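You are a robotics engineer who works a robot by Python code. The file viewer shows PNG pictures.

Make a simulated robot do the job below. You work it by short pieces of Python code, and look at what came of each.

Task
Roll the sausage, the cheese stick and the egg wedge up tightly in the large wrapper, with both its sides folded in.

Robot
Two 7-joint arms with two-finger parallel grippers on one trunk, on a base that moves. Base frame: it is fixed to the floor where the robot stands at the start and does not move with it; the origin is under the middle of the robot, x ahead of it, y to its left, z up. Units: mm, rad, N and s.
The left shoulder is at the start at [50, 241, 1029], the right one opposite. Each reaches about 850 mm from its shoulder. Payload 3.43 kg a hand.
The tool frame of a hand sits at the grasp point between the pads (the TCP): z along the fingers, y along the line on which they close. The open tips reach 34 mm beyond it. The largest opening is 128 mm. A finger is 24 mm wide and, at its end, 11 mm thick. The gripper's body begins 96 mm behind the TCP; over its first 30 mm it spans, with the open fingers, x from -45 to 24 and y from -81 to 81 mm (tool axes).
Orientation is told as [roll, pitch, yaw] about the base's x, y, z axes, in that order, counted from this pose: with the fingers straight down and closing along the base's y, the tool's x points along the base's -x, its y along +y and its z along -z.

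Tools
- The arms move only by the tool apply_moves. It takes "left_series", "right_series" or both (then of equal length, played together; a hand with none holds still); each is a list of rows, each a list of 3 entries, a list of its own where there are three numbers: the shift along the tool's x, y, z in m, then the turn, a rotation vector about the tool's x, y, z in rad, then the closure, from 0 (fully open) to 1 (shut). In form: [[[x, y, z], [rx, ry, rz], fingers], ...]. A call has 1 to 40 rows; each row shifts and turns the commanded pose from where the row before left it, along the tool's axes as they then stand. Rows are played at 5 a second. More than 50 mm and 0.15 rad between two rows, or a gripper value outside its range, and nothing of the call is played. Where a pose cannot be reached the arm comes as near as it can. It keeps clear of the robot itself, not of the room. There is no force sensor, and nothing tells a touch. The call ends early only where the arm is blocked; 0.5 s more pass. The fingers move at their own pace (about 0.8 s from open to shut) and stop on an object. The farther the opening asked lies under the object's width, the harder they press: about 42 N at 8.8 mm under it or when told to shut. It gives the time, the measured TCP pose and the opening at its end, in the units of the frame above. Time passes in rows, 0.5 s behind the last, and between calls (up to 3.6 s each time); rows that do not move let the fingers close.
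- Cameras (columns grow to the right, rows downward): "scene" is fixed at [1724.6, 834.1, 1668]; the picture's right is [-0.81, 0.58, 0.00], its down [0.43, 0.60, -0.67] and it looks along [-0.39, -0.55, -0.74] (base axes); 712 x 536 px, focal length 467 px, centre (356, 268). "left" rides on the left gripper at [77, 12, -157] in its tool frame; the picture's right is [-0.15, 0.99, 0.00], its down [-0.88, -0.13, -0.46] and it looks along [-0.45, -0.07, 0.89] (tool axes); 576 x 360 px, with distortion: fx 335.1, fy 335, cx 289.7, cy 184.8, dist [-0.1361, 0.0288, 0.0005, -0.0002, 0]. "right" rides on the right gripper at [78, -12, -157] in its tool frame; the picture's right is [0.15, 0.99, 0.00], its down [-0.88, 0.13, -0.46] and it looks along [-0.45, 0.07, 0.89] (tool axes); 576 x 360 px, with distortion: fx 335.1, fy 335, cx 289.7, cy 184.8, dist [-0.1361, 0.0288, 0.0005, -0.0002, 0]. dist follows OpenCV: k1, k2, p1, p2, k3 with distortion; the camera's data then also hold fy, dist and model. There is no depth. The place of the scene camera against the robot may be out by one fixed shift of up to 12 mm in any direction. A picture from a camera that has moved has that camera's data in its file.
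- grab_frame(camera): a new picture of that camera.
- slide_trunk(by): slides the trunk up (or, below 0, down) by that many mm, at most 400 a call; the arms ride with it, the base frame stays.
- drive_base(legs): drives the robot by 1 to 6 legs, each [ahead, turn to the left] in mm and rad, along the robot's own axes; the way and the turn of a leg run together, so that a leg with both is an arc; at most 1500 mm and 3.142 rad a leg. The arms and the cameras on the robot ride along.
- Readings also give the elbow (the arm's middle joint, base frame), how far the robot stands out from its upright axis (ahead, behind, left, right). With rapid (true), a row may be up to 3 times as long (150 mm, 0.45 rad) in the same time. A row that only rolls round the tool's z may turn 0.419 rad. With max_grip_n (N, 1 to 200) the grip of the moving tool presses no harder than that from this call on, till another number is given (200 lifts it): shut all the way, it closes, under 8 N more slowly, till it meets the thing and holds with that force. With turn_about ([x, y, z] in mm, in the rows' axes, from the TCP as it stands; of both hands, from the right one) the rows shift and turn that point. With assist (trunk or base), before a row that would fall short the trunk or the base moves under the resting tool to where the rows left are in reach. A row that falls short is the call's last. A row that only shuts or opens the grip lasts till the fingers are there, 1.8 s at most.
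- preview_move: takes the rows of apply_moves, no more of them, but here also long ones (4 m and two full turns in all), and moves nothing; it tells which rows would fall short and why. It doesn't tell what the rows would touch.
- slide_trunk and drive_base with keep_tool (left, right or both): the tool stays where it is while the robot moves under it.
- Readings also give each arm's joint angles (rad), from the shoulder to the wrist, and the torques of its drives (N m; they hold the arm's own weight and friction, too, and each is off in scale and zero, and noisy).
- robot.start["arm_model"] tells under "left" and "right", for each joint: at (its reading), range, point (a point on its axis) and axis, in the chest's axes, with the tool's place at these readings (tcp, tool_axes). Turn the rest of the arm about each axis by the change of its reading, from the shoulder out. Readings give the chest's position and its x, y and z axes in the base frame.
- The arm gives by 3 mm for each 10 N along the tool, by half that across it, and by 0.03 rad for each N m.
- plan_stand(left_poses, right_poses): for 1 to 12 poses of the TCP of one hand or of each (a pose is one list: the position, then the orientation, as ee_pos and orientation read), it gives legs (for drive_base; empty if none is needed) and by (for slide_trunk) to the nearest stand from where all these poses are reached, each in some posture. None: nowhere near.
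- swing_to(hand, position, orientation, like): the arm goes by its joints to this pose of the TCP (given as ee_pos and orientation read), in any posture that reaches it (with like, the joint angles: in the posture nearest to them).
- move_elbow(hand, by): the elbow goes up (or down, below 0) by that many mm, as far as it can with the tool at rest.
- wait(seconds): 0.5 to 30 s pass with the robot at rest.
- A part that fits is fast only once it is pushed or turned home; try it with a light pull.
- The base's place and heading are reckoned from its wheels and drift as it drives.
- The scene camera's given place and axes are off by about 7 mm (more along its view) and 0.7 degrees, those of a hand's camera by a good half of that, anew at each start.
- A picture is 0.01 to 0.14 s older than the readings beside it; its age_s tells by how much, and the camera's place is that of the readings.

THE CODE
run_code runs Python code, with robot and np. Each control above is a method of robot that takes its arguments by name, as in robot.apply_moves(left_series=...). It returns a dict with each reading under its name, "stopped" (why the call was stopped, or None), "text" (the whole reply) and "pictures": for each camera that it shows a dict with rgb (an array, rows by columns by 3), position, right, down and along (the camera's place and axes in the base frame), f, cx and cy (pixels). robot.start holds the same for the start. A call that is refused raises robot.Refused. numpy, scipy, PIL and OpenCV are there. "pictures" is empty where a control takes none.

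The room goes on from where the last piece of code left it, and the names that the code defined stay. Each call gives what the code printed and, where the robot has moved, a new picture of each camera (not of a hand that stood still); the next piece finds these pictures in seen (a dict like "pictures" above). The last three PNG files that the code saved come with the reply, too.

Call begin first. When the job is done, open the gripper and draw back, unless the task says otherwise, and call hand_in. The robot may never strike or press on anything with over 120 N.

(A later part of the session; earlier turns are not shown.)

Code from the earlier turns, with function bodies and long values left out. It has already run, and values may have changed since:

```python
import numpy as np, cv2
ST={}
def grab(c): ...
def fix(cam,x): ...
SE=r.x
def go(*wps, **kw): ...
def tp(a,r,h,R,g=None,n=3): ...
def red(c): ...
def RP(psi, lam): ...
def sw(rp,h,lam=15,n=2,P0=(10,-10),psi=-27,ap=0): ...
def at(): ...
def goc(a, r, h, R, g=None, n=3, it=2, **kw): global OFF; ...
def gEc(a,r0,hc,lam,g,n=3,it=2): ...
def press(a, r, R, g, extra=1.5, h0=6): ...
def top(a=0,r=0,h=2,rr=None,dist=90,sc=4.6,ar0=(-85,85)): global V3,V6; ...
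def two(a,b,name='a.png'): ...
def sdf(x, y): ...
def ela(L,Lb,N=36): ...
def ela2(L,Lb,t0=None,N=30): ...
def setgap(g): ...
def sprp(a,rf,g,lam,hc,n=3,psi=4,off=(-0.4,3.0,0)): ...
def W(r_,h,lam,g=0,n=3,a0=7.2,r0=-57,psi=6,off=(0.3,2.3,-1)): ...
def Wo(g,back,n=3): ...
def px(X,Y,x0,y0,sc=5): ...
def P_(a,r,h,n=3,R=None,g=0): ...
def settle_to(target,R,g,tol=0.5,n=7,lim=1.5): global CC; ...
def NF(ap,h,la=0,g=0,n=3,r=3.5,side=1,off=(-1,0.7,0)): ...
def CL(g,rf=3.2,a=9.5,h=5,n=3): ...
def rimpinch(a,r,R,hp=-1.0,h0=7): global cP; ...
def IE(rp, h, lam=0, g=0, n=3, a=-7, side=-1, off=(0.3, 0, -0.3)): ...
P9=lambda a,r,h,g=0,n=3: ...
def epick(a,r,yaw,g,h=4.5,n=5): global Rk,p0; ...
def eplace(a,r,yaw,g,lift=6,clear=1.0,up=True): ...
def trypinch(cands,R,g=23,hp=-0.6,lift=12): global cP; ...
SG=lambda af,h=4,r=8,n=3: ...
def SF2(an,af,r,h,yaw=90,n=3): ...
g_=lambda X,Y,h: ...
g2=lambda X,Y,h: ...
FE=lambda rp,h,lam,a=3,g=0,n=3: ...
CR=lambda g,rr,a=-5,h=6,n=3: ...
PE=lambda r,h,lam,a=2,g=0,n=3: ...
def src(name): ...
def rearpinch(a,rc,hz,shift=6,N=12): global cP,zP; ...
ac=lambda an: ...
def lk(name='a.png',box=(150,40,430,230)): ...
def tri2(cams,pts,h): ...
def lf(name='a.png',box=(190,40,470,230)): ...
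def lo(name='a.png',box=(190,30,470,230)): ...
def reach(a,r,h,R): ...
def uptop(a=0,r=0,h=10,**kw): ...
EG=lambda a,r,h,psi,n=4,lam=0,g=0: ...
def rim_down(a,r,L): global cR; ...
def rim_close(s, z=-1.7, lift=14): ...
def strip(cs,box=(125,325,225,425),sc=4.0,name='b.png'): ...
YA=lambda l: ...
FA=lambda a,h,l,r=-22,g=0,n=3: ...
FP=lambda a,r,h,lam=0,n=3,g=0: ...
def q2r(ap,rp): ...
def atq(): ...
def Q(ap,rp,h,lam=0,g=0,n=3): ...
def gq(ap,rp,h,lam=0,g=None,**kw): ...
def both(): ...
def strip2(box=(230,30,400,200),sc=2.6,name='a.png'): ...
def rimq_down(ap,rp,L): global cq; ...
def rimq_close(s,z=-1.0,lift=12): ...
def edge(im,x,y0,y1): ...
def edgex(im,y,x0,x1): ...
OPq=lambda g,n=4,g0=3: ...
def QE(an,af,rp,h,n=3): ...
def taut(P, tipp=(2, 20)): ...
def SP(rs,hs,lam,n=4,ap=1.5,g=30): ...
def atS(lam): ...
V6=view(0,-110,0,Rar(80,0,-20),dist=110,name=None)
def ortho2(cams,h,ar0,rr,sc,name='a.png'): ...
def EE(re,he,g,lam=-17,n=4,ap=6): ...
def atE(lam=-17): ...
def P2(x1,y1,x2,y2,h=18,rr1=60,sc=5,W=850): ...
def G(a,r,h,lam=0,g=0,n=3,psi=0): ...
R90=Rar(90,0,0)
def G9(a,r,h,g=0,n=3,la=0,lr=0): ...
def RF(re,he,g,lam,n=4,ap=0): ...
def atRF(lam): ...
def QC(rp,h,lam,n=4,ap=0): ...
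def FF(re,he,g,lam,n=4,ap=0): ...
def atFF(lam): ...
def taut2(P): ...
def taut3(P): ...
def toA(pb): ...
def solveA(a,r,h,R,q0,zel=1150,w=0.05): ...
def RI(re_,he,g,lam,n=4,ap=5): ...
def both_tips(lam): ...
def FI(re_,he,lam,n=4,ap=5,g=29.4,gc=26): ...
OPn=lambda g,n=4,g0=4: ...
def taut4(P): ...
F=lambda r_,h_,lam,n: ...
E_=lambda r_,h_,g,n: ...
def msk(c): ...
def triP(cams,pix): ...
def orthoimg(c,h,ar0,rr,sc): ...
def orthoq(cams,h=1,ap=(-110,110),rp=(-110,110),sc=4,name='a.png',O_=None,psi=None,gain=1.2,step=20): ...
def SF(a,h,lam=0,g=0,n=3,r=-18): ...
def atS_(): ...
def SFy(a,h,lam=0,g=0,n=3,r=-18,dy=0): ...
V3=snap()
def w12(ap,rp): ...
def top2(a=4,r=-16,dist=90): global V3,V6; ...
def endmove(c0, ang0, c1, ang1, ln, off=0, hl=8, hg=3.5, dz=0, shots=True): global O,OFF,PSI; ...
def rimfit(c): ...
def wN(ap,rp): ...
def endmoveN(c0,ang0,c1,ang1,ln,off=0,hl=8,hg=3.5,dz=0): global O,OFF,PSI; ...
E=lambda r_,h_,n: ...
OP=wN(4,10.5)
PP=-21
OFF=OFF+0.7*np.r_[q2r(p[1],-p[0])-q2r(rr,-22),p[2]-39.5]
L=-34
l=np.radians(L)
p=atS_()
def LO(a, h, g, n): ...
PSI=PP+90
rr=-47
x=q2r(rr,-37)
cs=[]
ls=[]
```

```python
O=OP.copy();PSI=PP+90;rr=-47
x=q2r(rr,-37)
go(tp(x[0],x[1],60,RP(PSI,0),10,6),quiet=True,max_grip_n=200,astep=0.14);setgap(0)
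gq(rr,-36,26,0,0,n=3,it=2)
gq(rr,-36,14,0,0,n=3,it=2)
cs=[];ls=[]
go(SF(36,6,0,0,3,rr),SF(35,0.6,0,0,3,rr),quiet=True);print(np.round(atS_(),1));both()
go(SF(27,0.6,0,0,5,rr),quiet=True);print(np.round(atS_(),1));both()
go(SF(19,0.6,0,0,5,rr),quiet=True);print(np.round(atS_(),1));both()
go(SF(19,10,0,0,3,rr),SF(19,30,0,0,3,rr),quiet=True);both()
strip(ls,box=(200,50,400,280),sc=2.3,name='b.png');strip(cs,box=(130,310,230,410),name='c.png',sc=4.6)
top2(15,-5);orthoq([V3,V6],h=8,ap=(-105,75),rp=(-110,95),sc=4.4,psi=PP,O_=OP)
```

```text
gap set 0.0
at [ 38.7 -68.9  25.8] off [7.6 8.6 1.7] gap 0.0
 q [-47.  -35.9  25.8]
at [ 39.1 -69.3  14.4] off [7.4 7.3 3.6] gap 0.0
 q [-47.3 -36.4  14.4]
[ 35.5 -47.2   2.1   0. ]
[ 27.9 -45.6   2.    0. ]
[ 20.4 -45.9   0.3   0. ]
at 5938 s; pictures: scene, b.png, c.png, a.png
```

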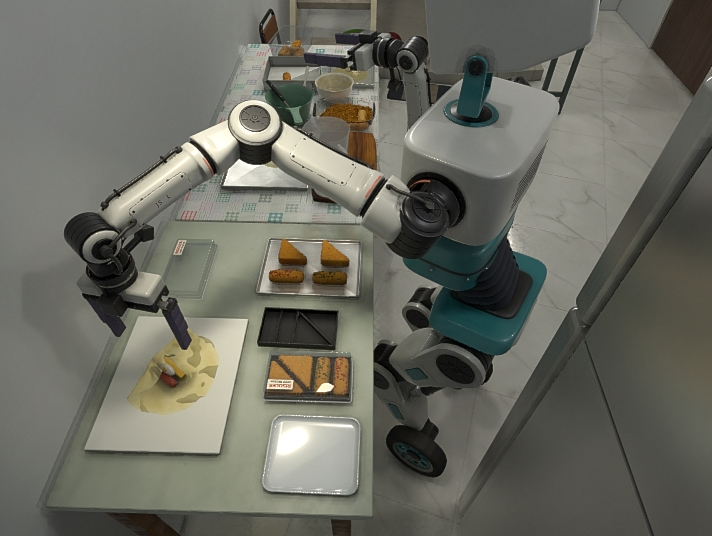

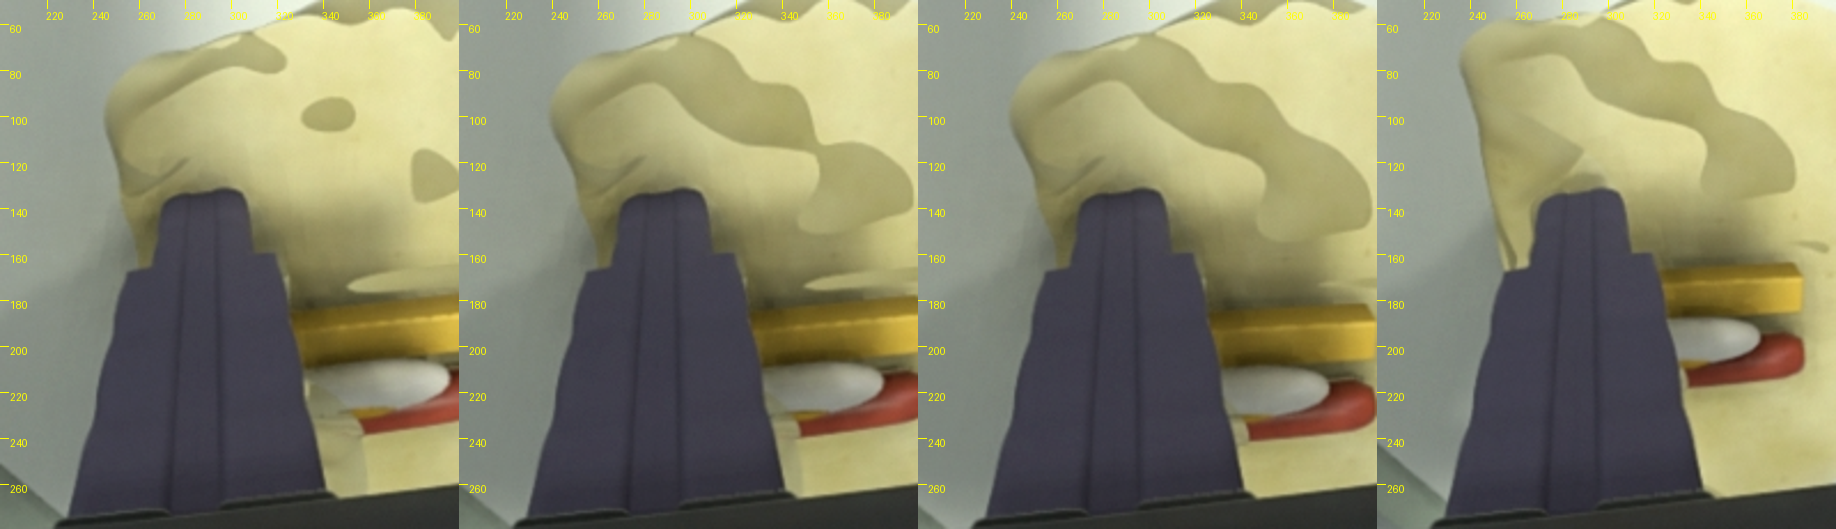

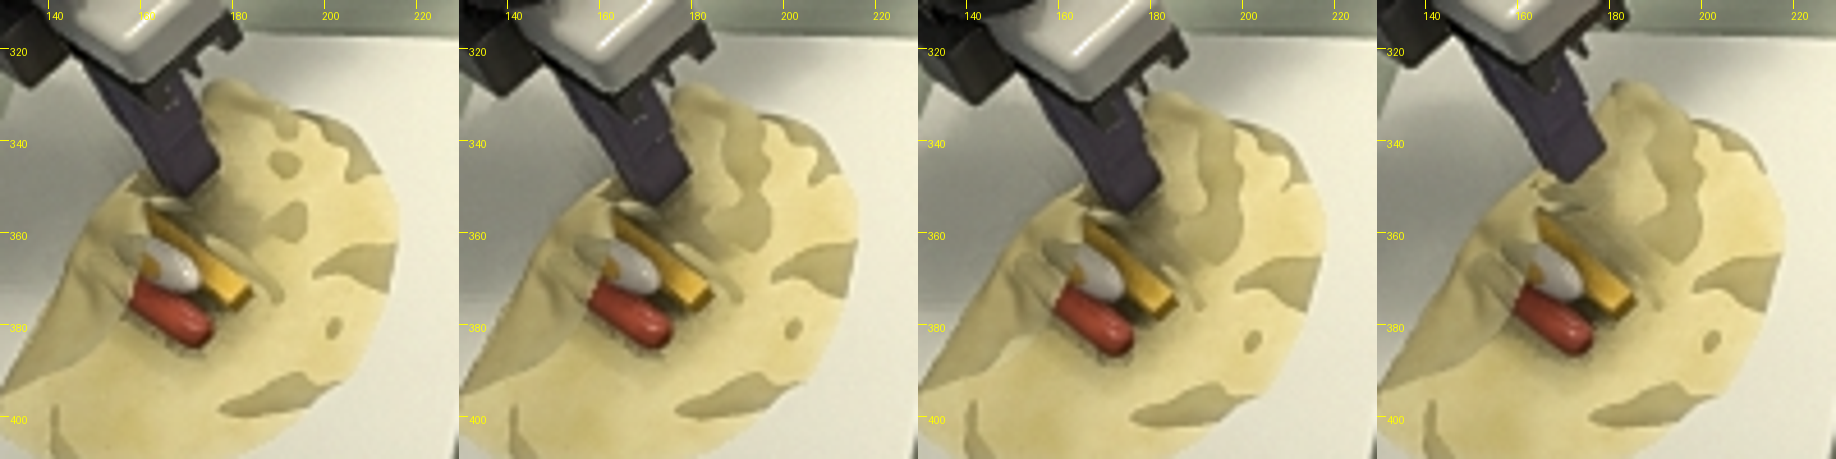

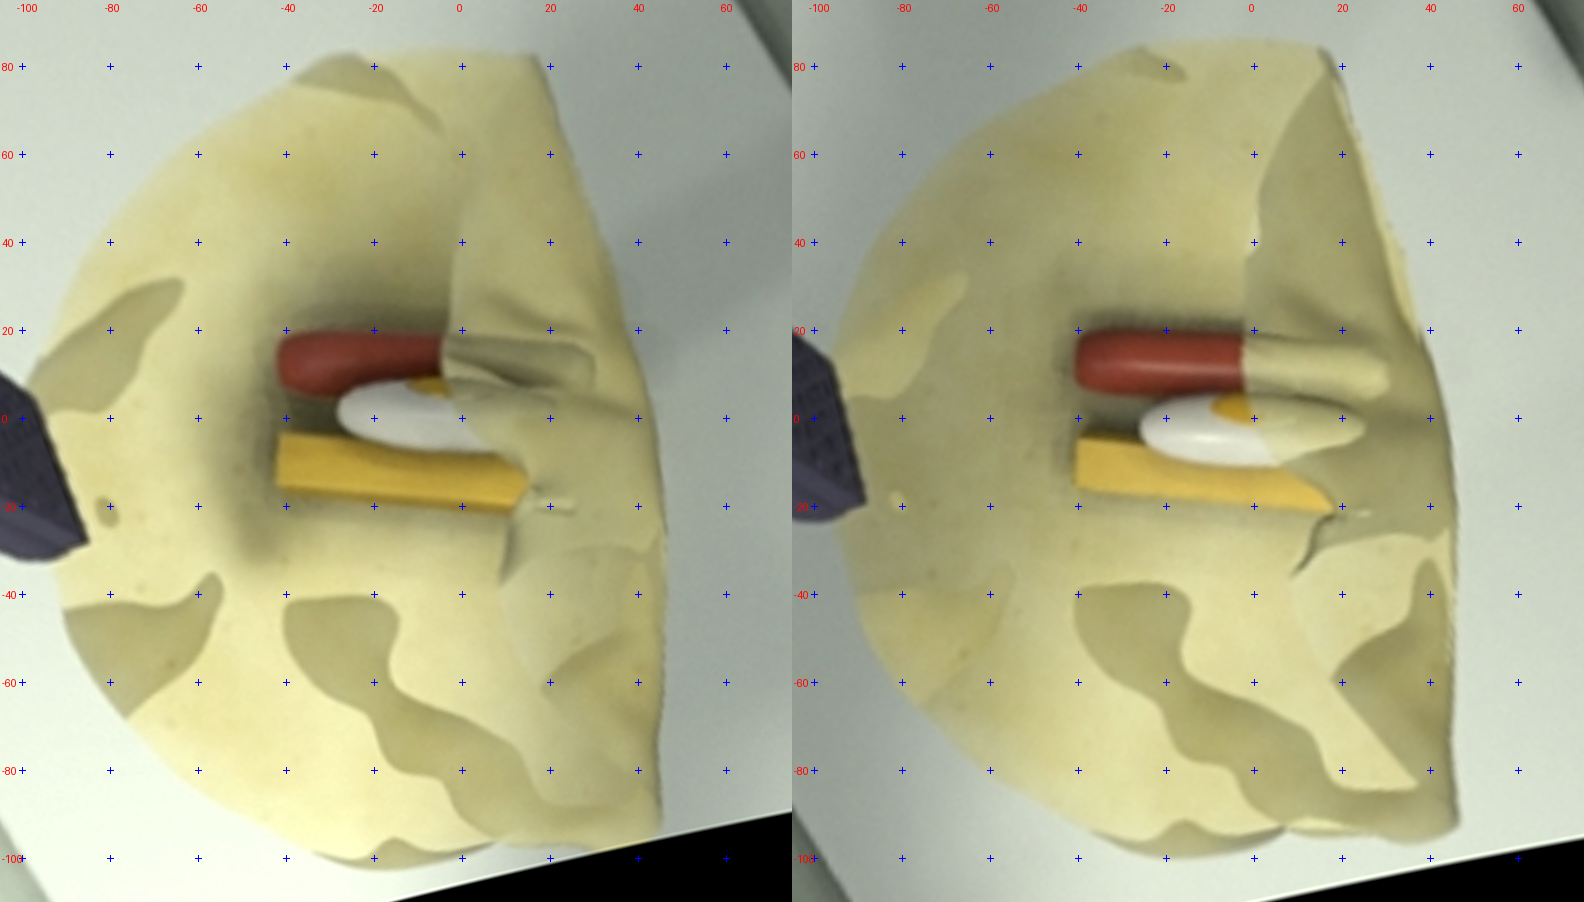

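```python
O=OP.copy();PSI=PP
OP=q2r(-5.5,-0.5);PP=-24;print(OP)
orthoq([V3,V6,fix(grab('scene'),SE)],h=1.3,ap=(-110,-20),rp=(-60,60),sc=6,psi=PP,O_=OP,step=10,name='c.png')
O=OP.copy();PSI=PP+90;rr=-6
x=q2r(rr,90)
go(tp(x[0],x[1],80,RP(PSI,-3),30,6),quiet=True,max_grip_n=200,astep=0.14);print(ST['left_elbow'])
rimq_down(rr,94.5-3.5,-3)
cs=[];ls=[];both()
strip(ls,box=(200,60,400,230),sc=4,name='a.png')
```

```text
[ 16.73 -10.61]
[1477.1, 197.2, 1246.6]
gap set 23.5
at [-67.9  21.3  17.4] off [8.4 7.7 3. ] gap 23.5
 q [-5.3 90.3 17.4]
at [-67.   20.3   7. ] off [8.3 9.1 2.6] gap 23.5
 q [-5.8 89.1  7. ]
at 5944 s; pictures: scene, left, c.png, a.png
```

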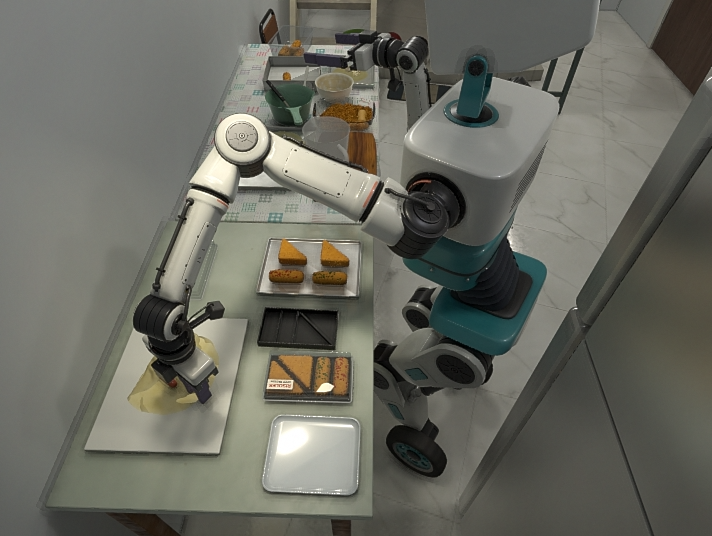

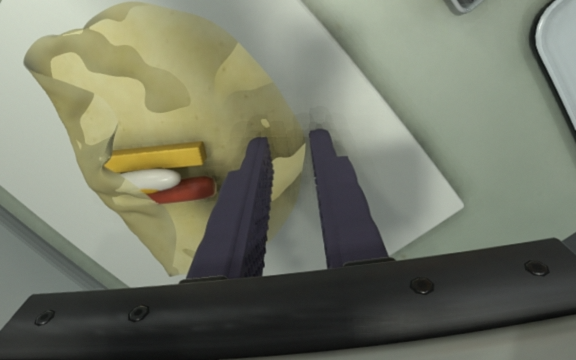

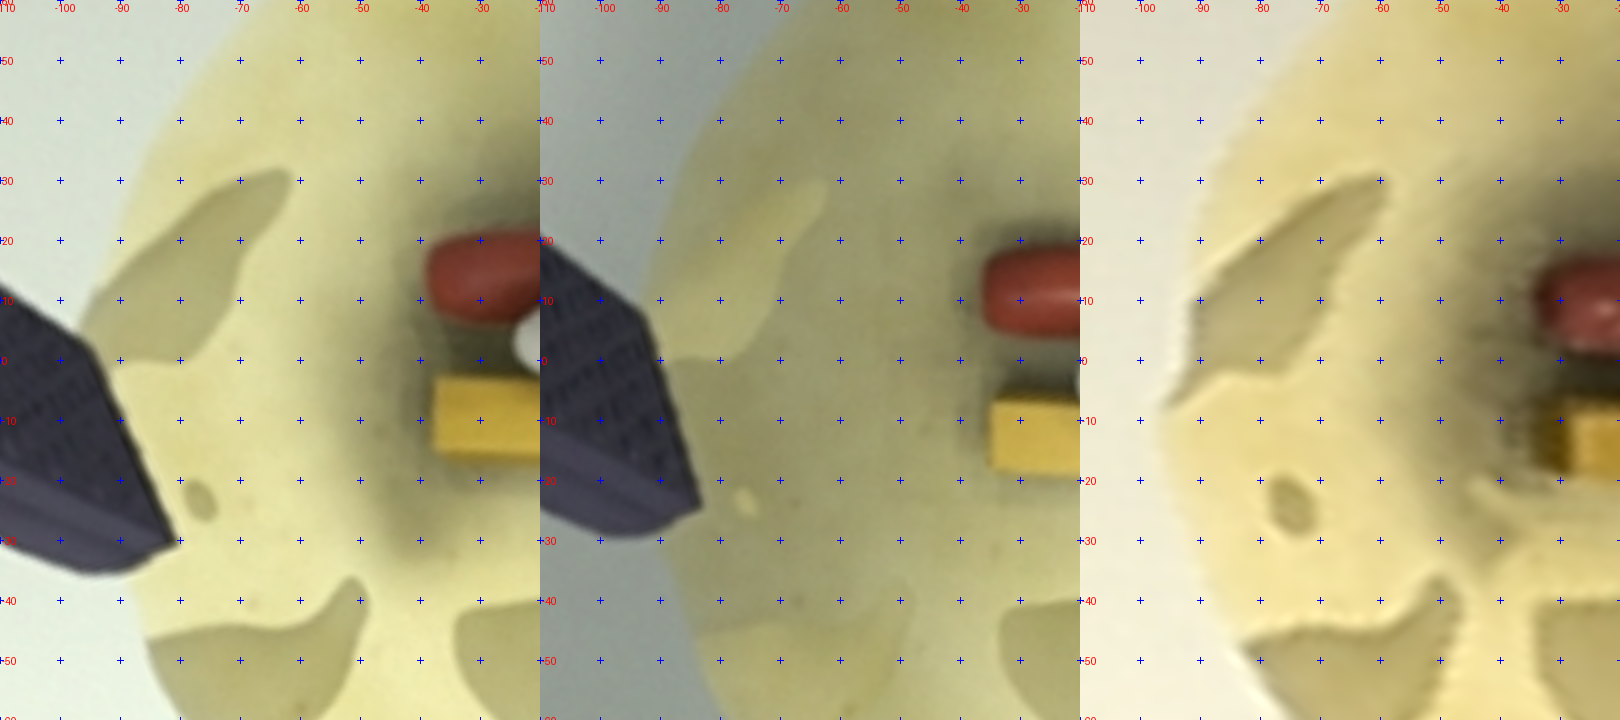

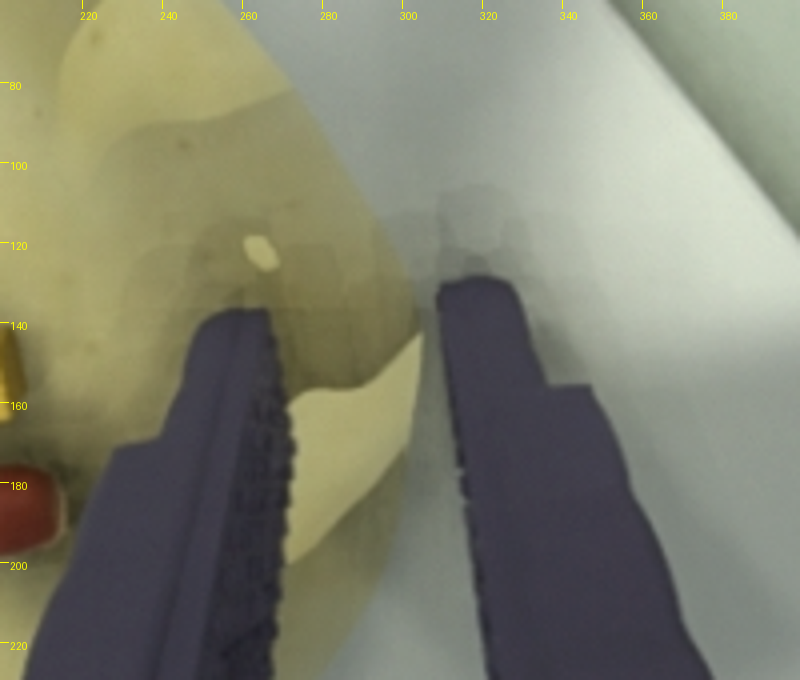

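```python
gq(rr,94.3,7,-3,23,n=3,it=2);cq=(rr,94.3)
cs=[];ls=[];both()
rimq_close(-1,z=-2);both()
strip(ls,box=(200,60,400,230),sc=4,name='a.png');strip(cs,box=(150,335,240,425),name='b.png',sc=6)
```

```text
at [-70.3  19.9   7.2] off [8.9 7.3 3.5] gap 23.5
 q [-7.5 91.9  7.2]
down [-4.4 96.4  0.5]
shut [-5.5 88.6  0. ] 1.6
up [-6.  83.8 11.5] 1.9
at 5954 s; pictures: scene, left, a.png, b.png
```

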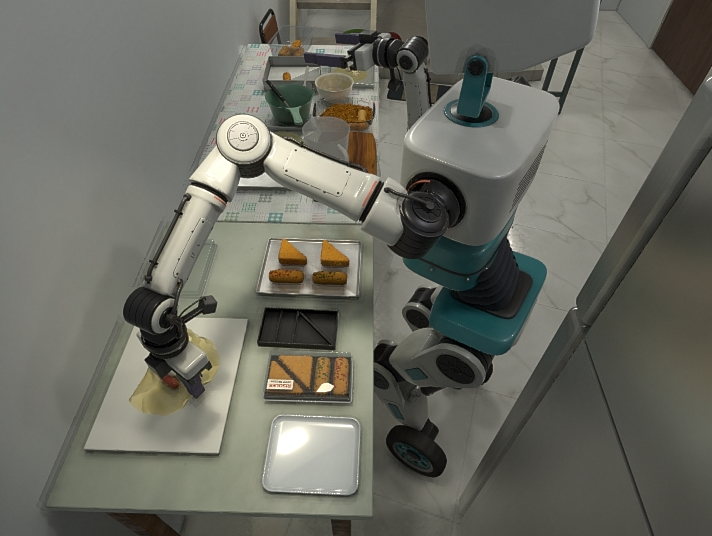

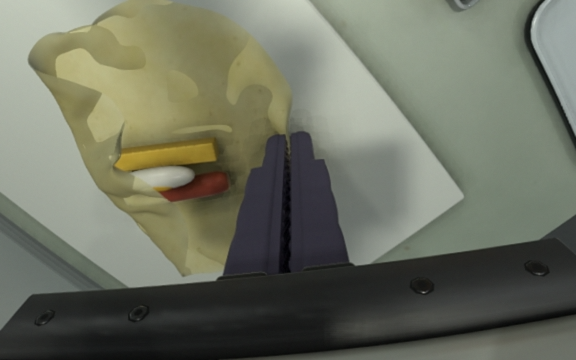

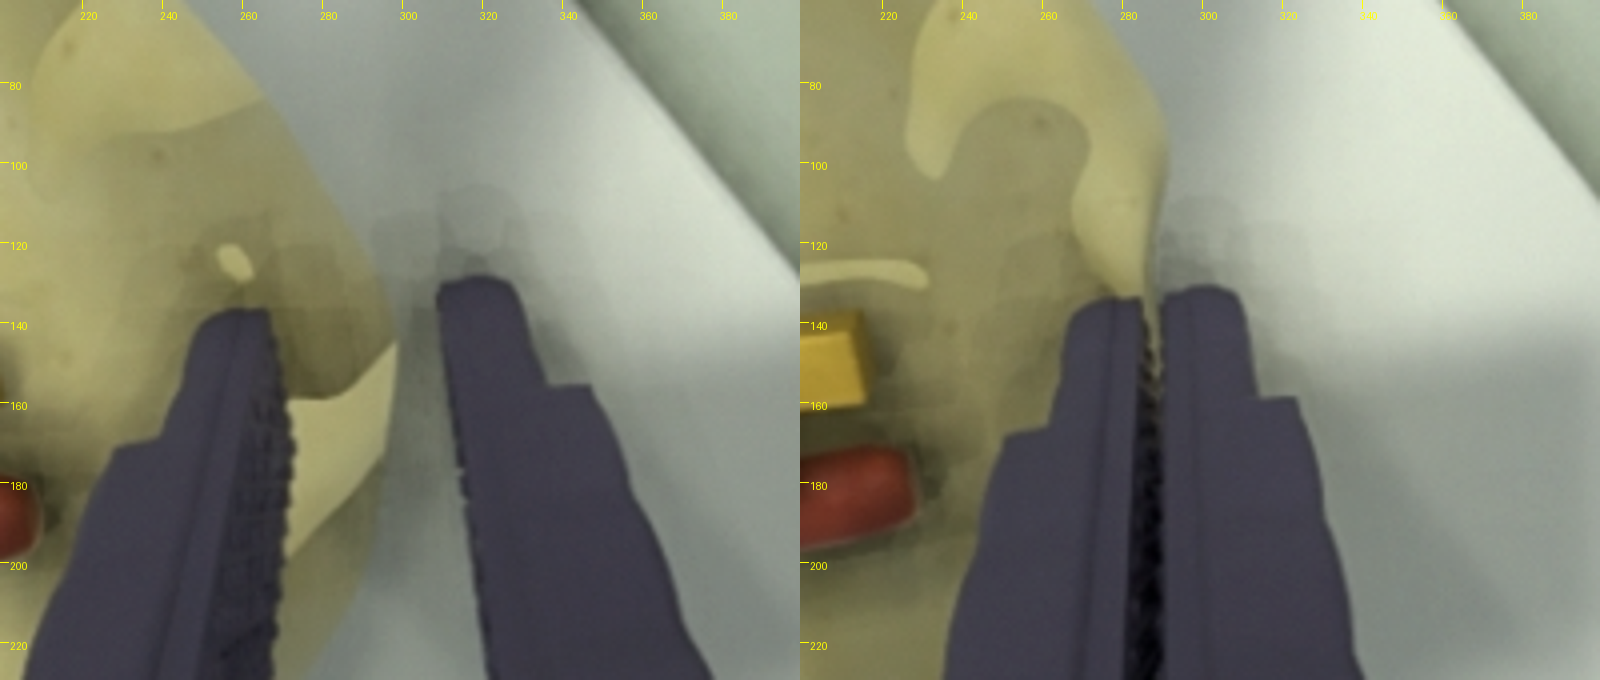

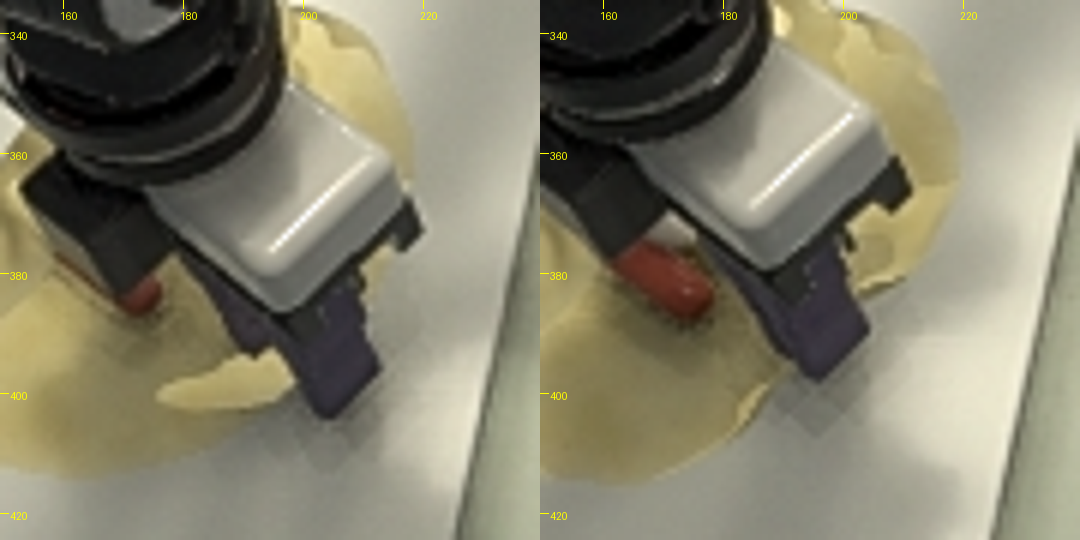

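```python
orthoq([ls[0],ls[1],cs[1]],h=9,ap=(-100,60),rp=(-60,60),sc=4,psi=PP,O_=OP,step=10,name='a.png')
```

```text
at 5954 s; pictures: a.png
```

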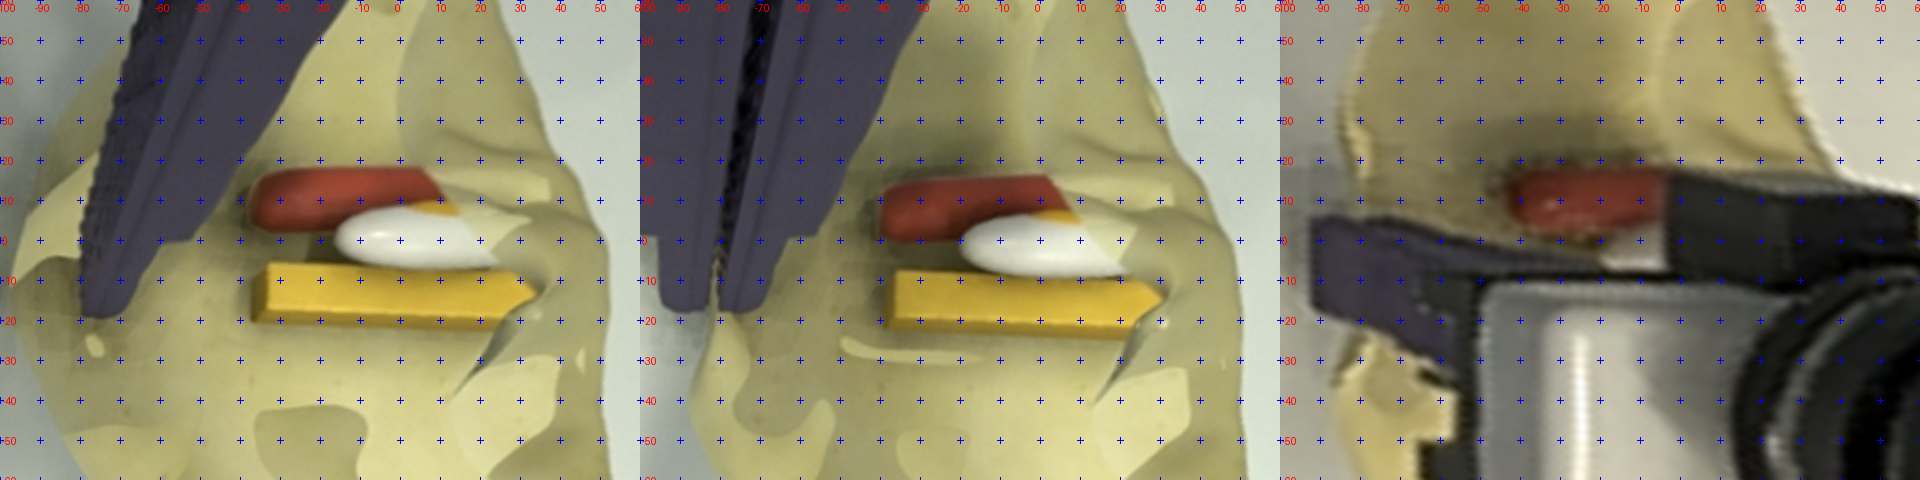

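```python
cs=[];ls=[]
go(SFy(-80,21,2,0,3,-6),SFy(-72,32,5,0,3,-6),SFy(-61,41,9,0,3,-6),SFy(-48,45,13,0,3,-5.5,1),quiet=True,max_grip_n=15);p=atS_();print(np.round(p,1));both()
OFF=OFF+0.6*np.r_[q2r(p[1],-p[0])-q2r(-5.5,48),p[2]-45]
go(SFy(-36,44,16,0,3,-4.5,2),SFy(-27,39,17,0,3,-3.5,4),quiet=True);p=atS_();print(np.round(p,1));both()
OFF=OFF+0.6*np.r_[q2r(p[1],-p[0])-q2r(-3.5,27),p[2]-39]
go(SFy(-20,33.5,17,0,3,-3,5),quiet=True);print(np.round(atS_(),1));both();print(ST['left_elbow'])
strip(ls,box=(180,30,400,250),sc=2.7,name='a.png');strip(cs,box=(120,320,230,425),name='b.png',sc=5.2)
```

```text
[-49.4  -5.7  44.2   1.9]
[-27.7  -2.3  38.2   1.9]
[-21.2  -3.5  32.6   1.9]
[1482.3, 167.4, 1148.5]
at 5959 s; pictures: scene, left, a.png, b.png
```

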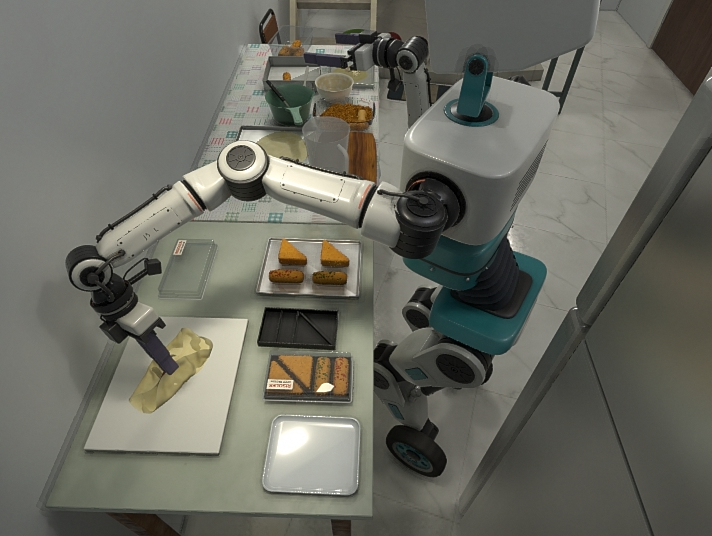

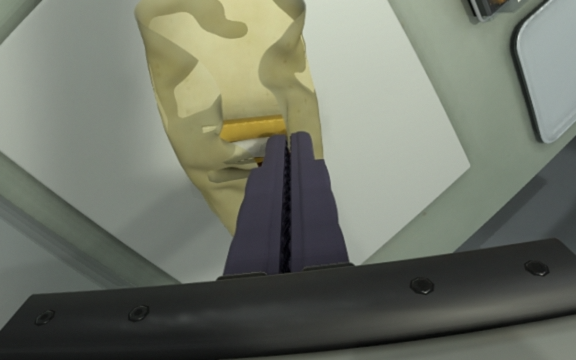

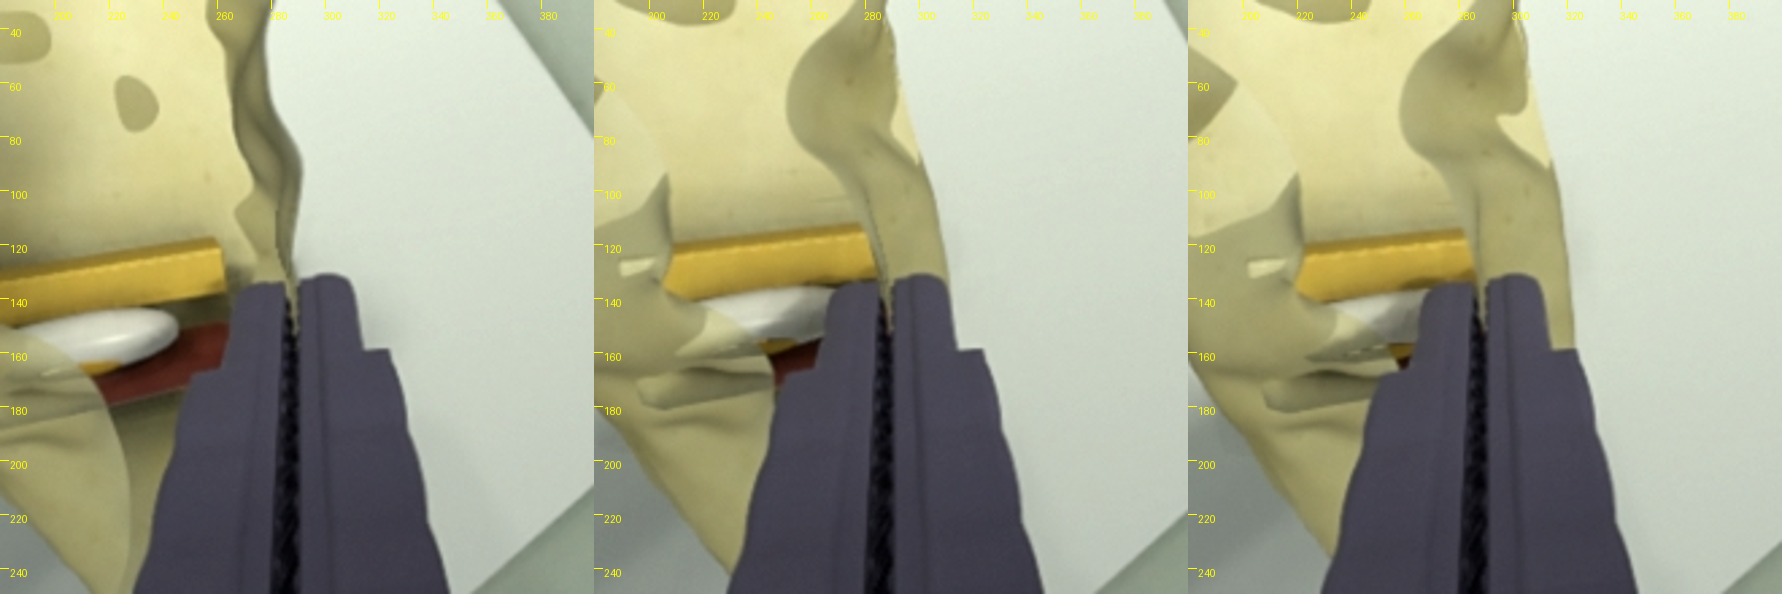

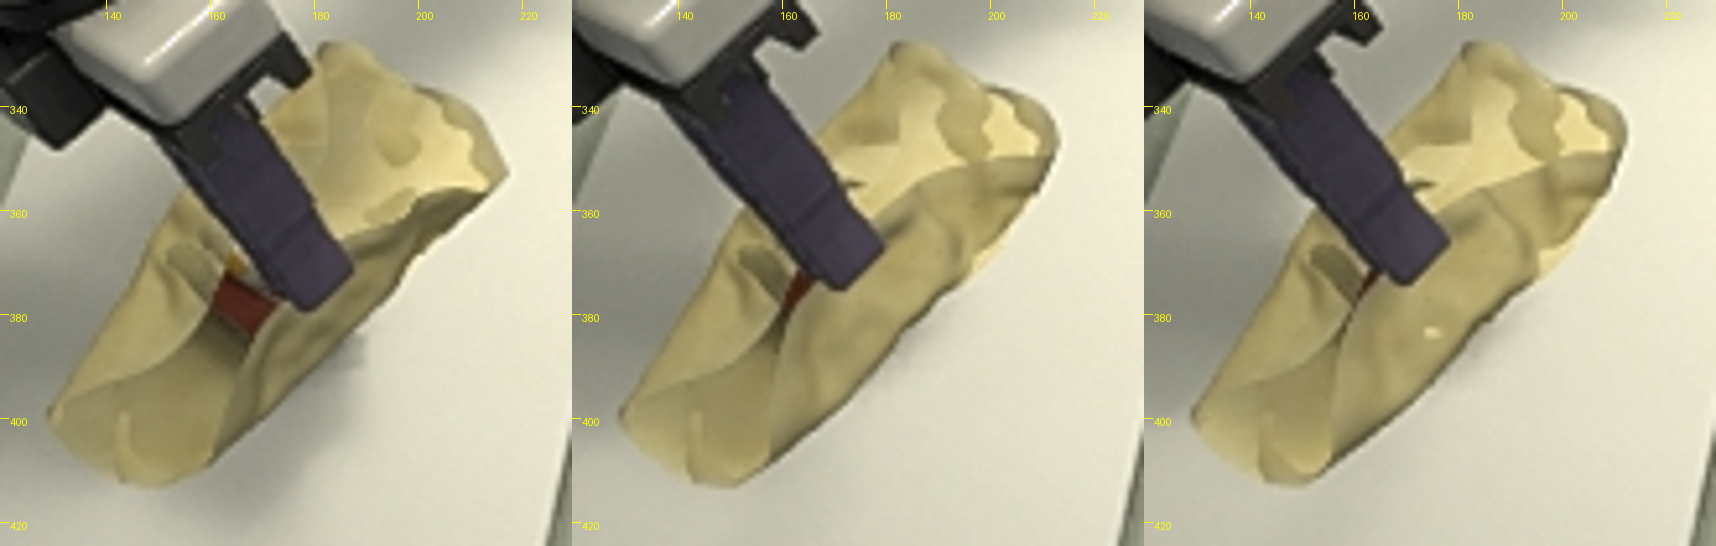

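```python
cs=[];ls=[]
go(SFy(-13.5,31,15,0,4,-2.5,5),quiet=True);print(np.round(atS_(),1));both()
go(SFy(-12,31,10,0,2,-2.5,5),quiet=True)
go(SFy(-9,31,10,9,3,-2.5,5),SFy(-9,31,10,9,3,-2.5,5),quiet=True,max_grip_n=200);print(np.round(atS_(),1));both()
go(SFy(-5,35,10,9,3,-2.5,5),SFy(0,55,5,9,4,-2.5,5),quiet=True);both()
strip(ls,box=(180,30,400,250),sc=2.7,name='b.png');strip(cs,box=(120,320,230,425),name='c.png',sc=5.2)
top2(15,-5);orthoq([V3,V6],h=12,ap=(-85,85),rp=(-110,95),sc=4.6,psi=PP,O_=OP)
```

```text
[-14.8  -3.8  31.2   1.9]
[-9.1 -2.2 32.   9.7]
at 5970 s; pictures: scene, left, b.png, c.png, a.png
```

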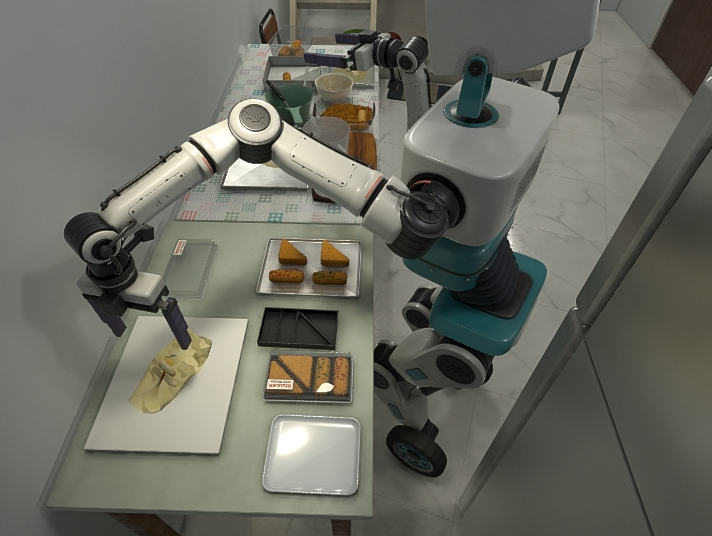

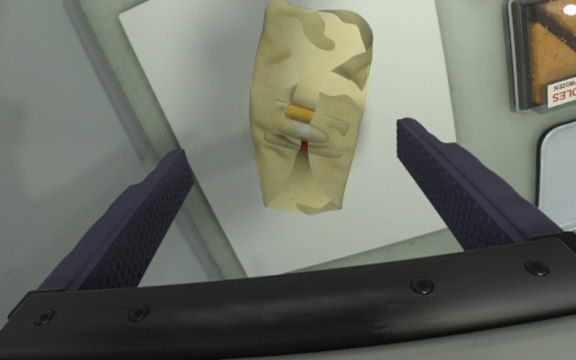

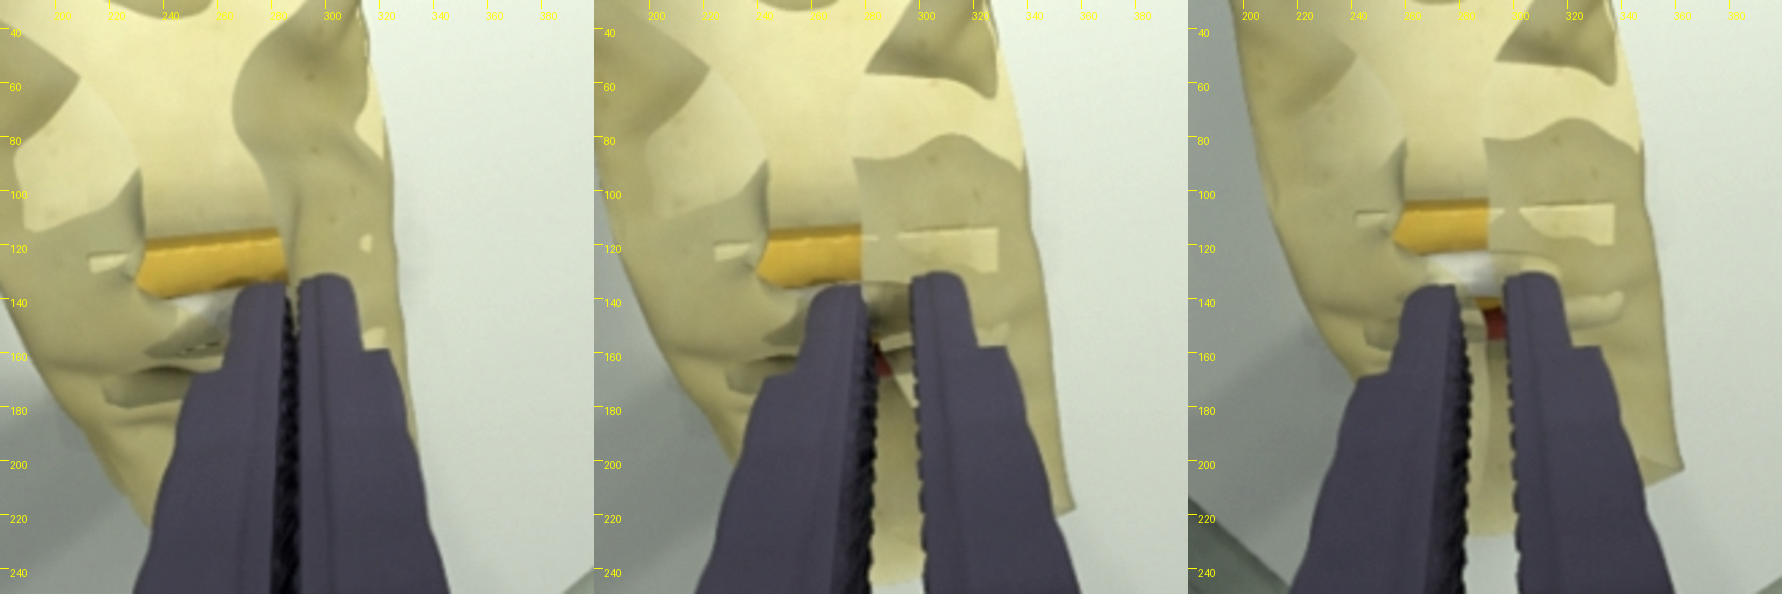

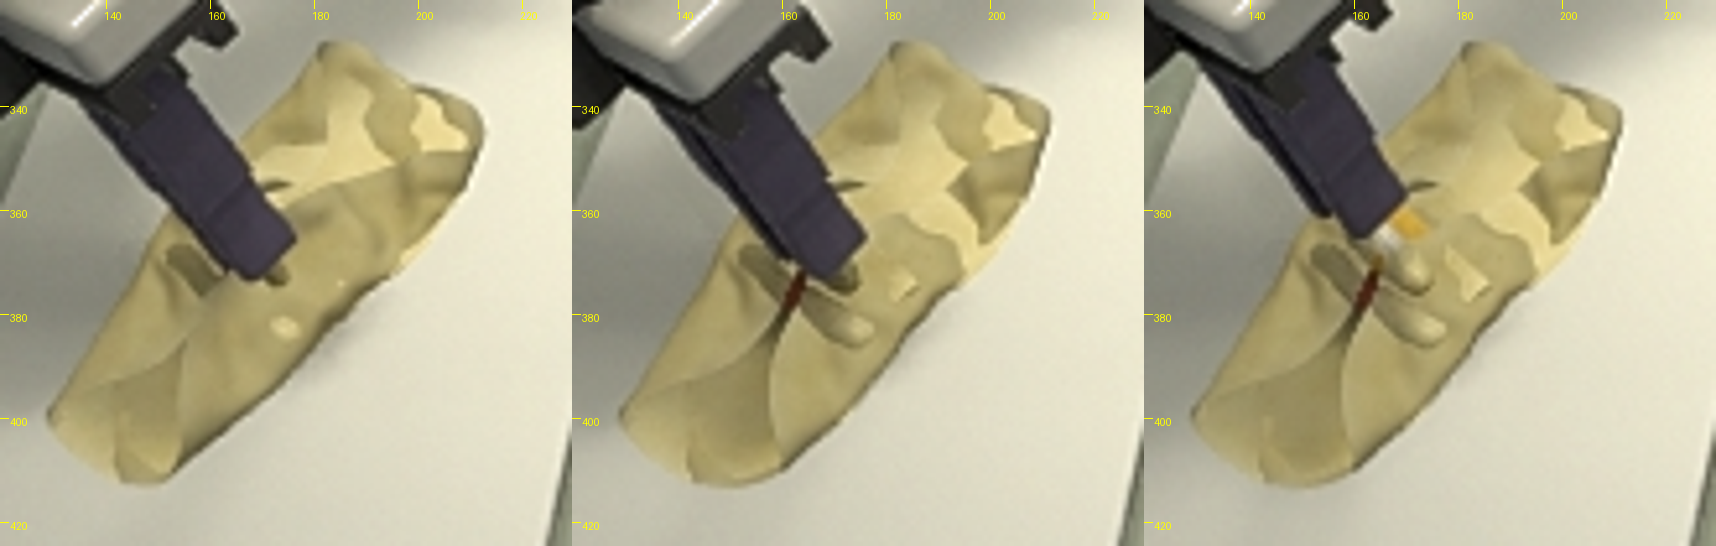

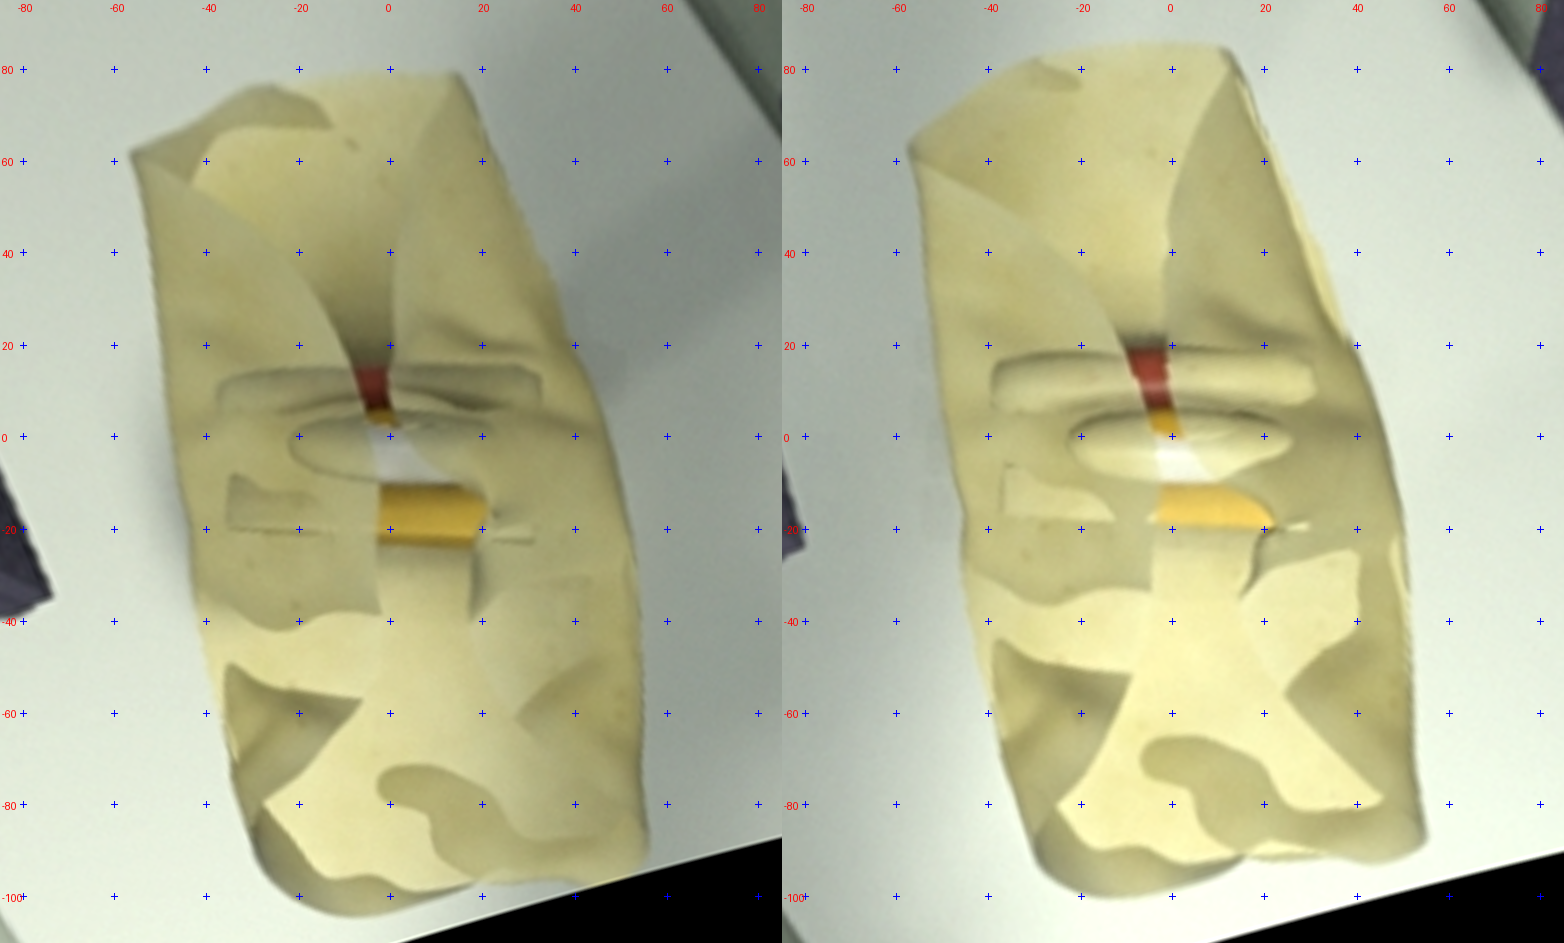

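```python
O=OP.copy();PSI=PP+3;L=7;l=np.radians(L)
x=q2r(3,-2)
go(tp(x[0],x[1],85,R90,50,4),quiet=True,max_grip_n=200,astep=0.14)
go(tp(x[0],x[1],58,RP(PSI,L),49,7),quiet=True,astep=0.14);setgap(49);print(ST['left_elbow'])
gq(3,-3,36,L,49,n=3,it=2)
gq(3,-2,24,L,49,n=4,it=2)
cs=[];ls=[];both()
go(RI(22.5,16,49,L,3,3),RI(22,10,49,L,4,3),quiet=True);both_tips(L);both()
go(RI(20.5,9,43,L,4,3),RI(20.5,9,43,L,1,3),quiet=True,max_grip_n=4);both_tips(L);both()
strip(ls,box=(200,50,380,250),sc=3.2,name='a.png');strip(cs,box=(125,320,230,420),name='b.png',sc=5.4)
```

```text
gap set 49.9
[1462.2, 188.7, 1240.7]
at [ 18.1 -13.   36.7] off [8.2 9.4 2.4] gap 49.9
 q [ 2.1 -1.7 36.7]
at [ 19.6 -13.1  23.6] off [8.  8.3 2.4] gap 49.9
 q [ 3.6 -1.3 23.6]
a 2.6 front [-28.2   4.3] rear [21.4 10.3] gap 49.9 elbow z 1221.6
a 3.3 front [-21.    3.7] rear [21.4  8.9] gap 42.8 elbow z 1223.7
at 5983 s; pictures: scene, left, a.png, b.png
```

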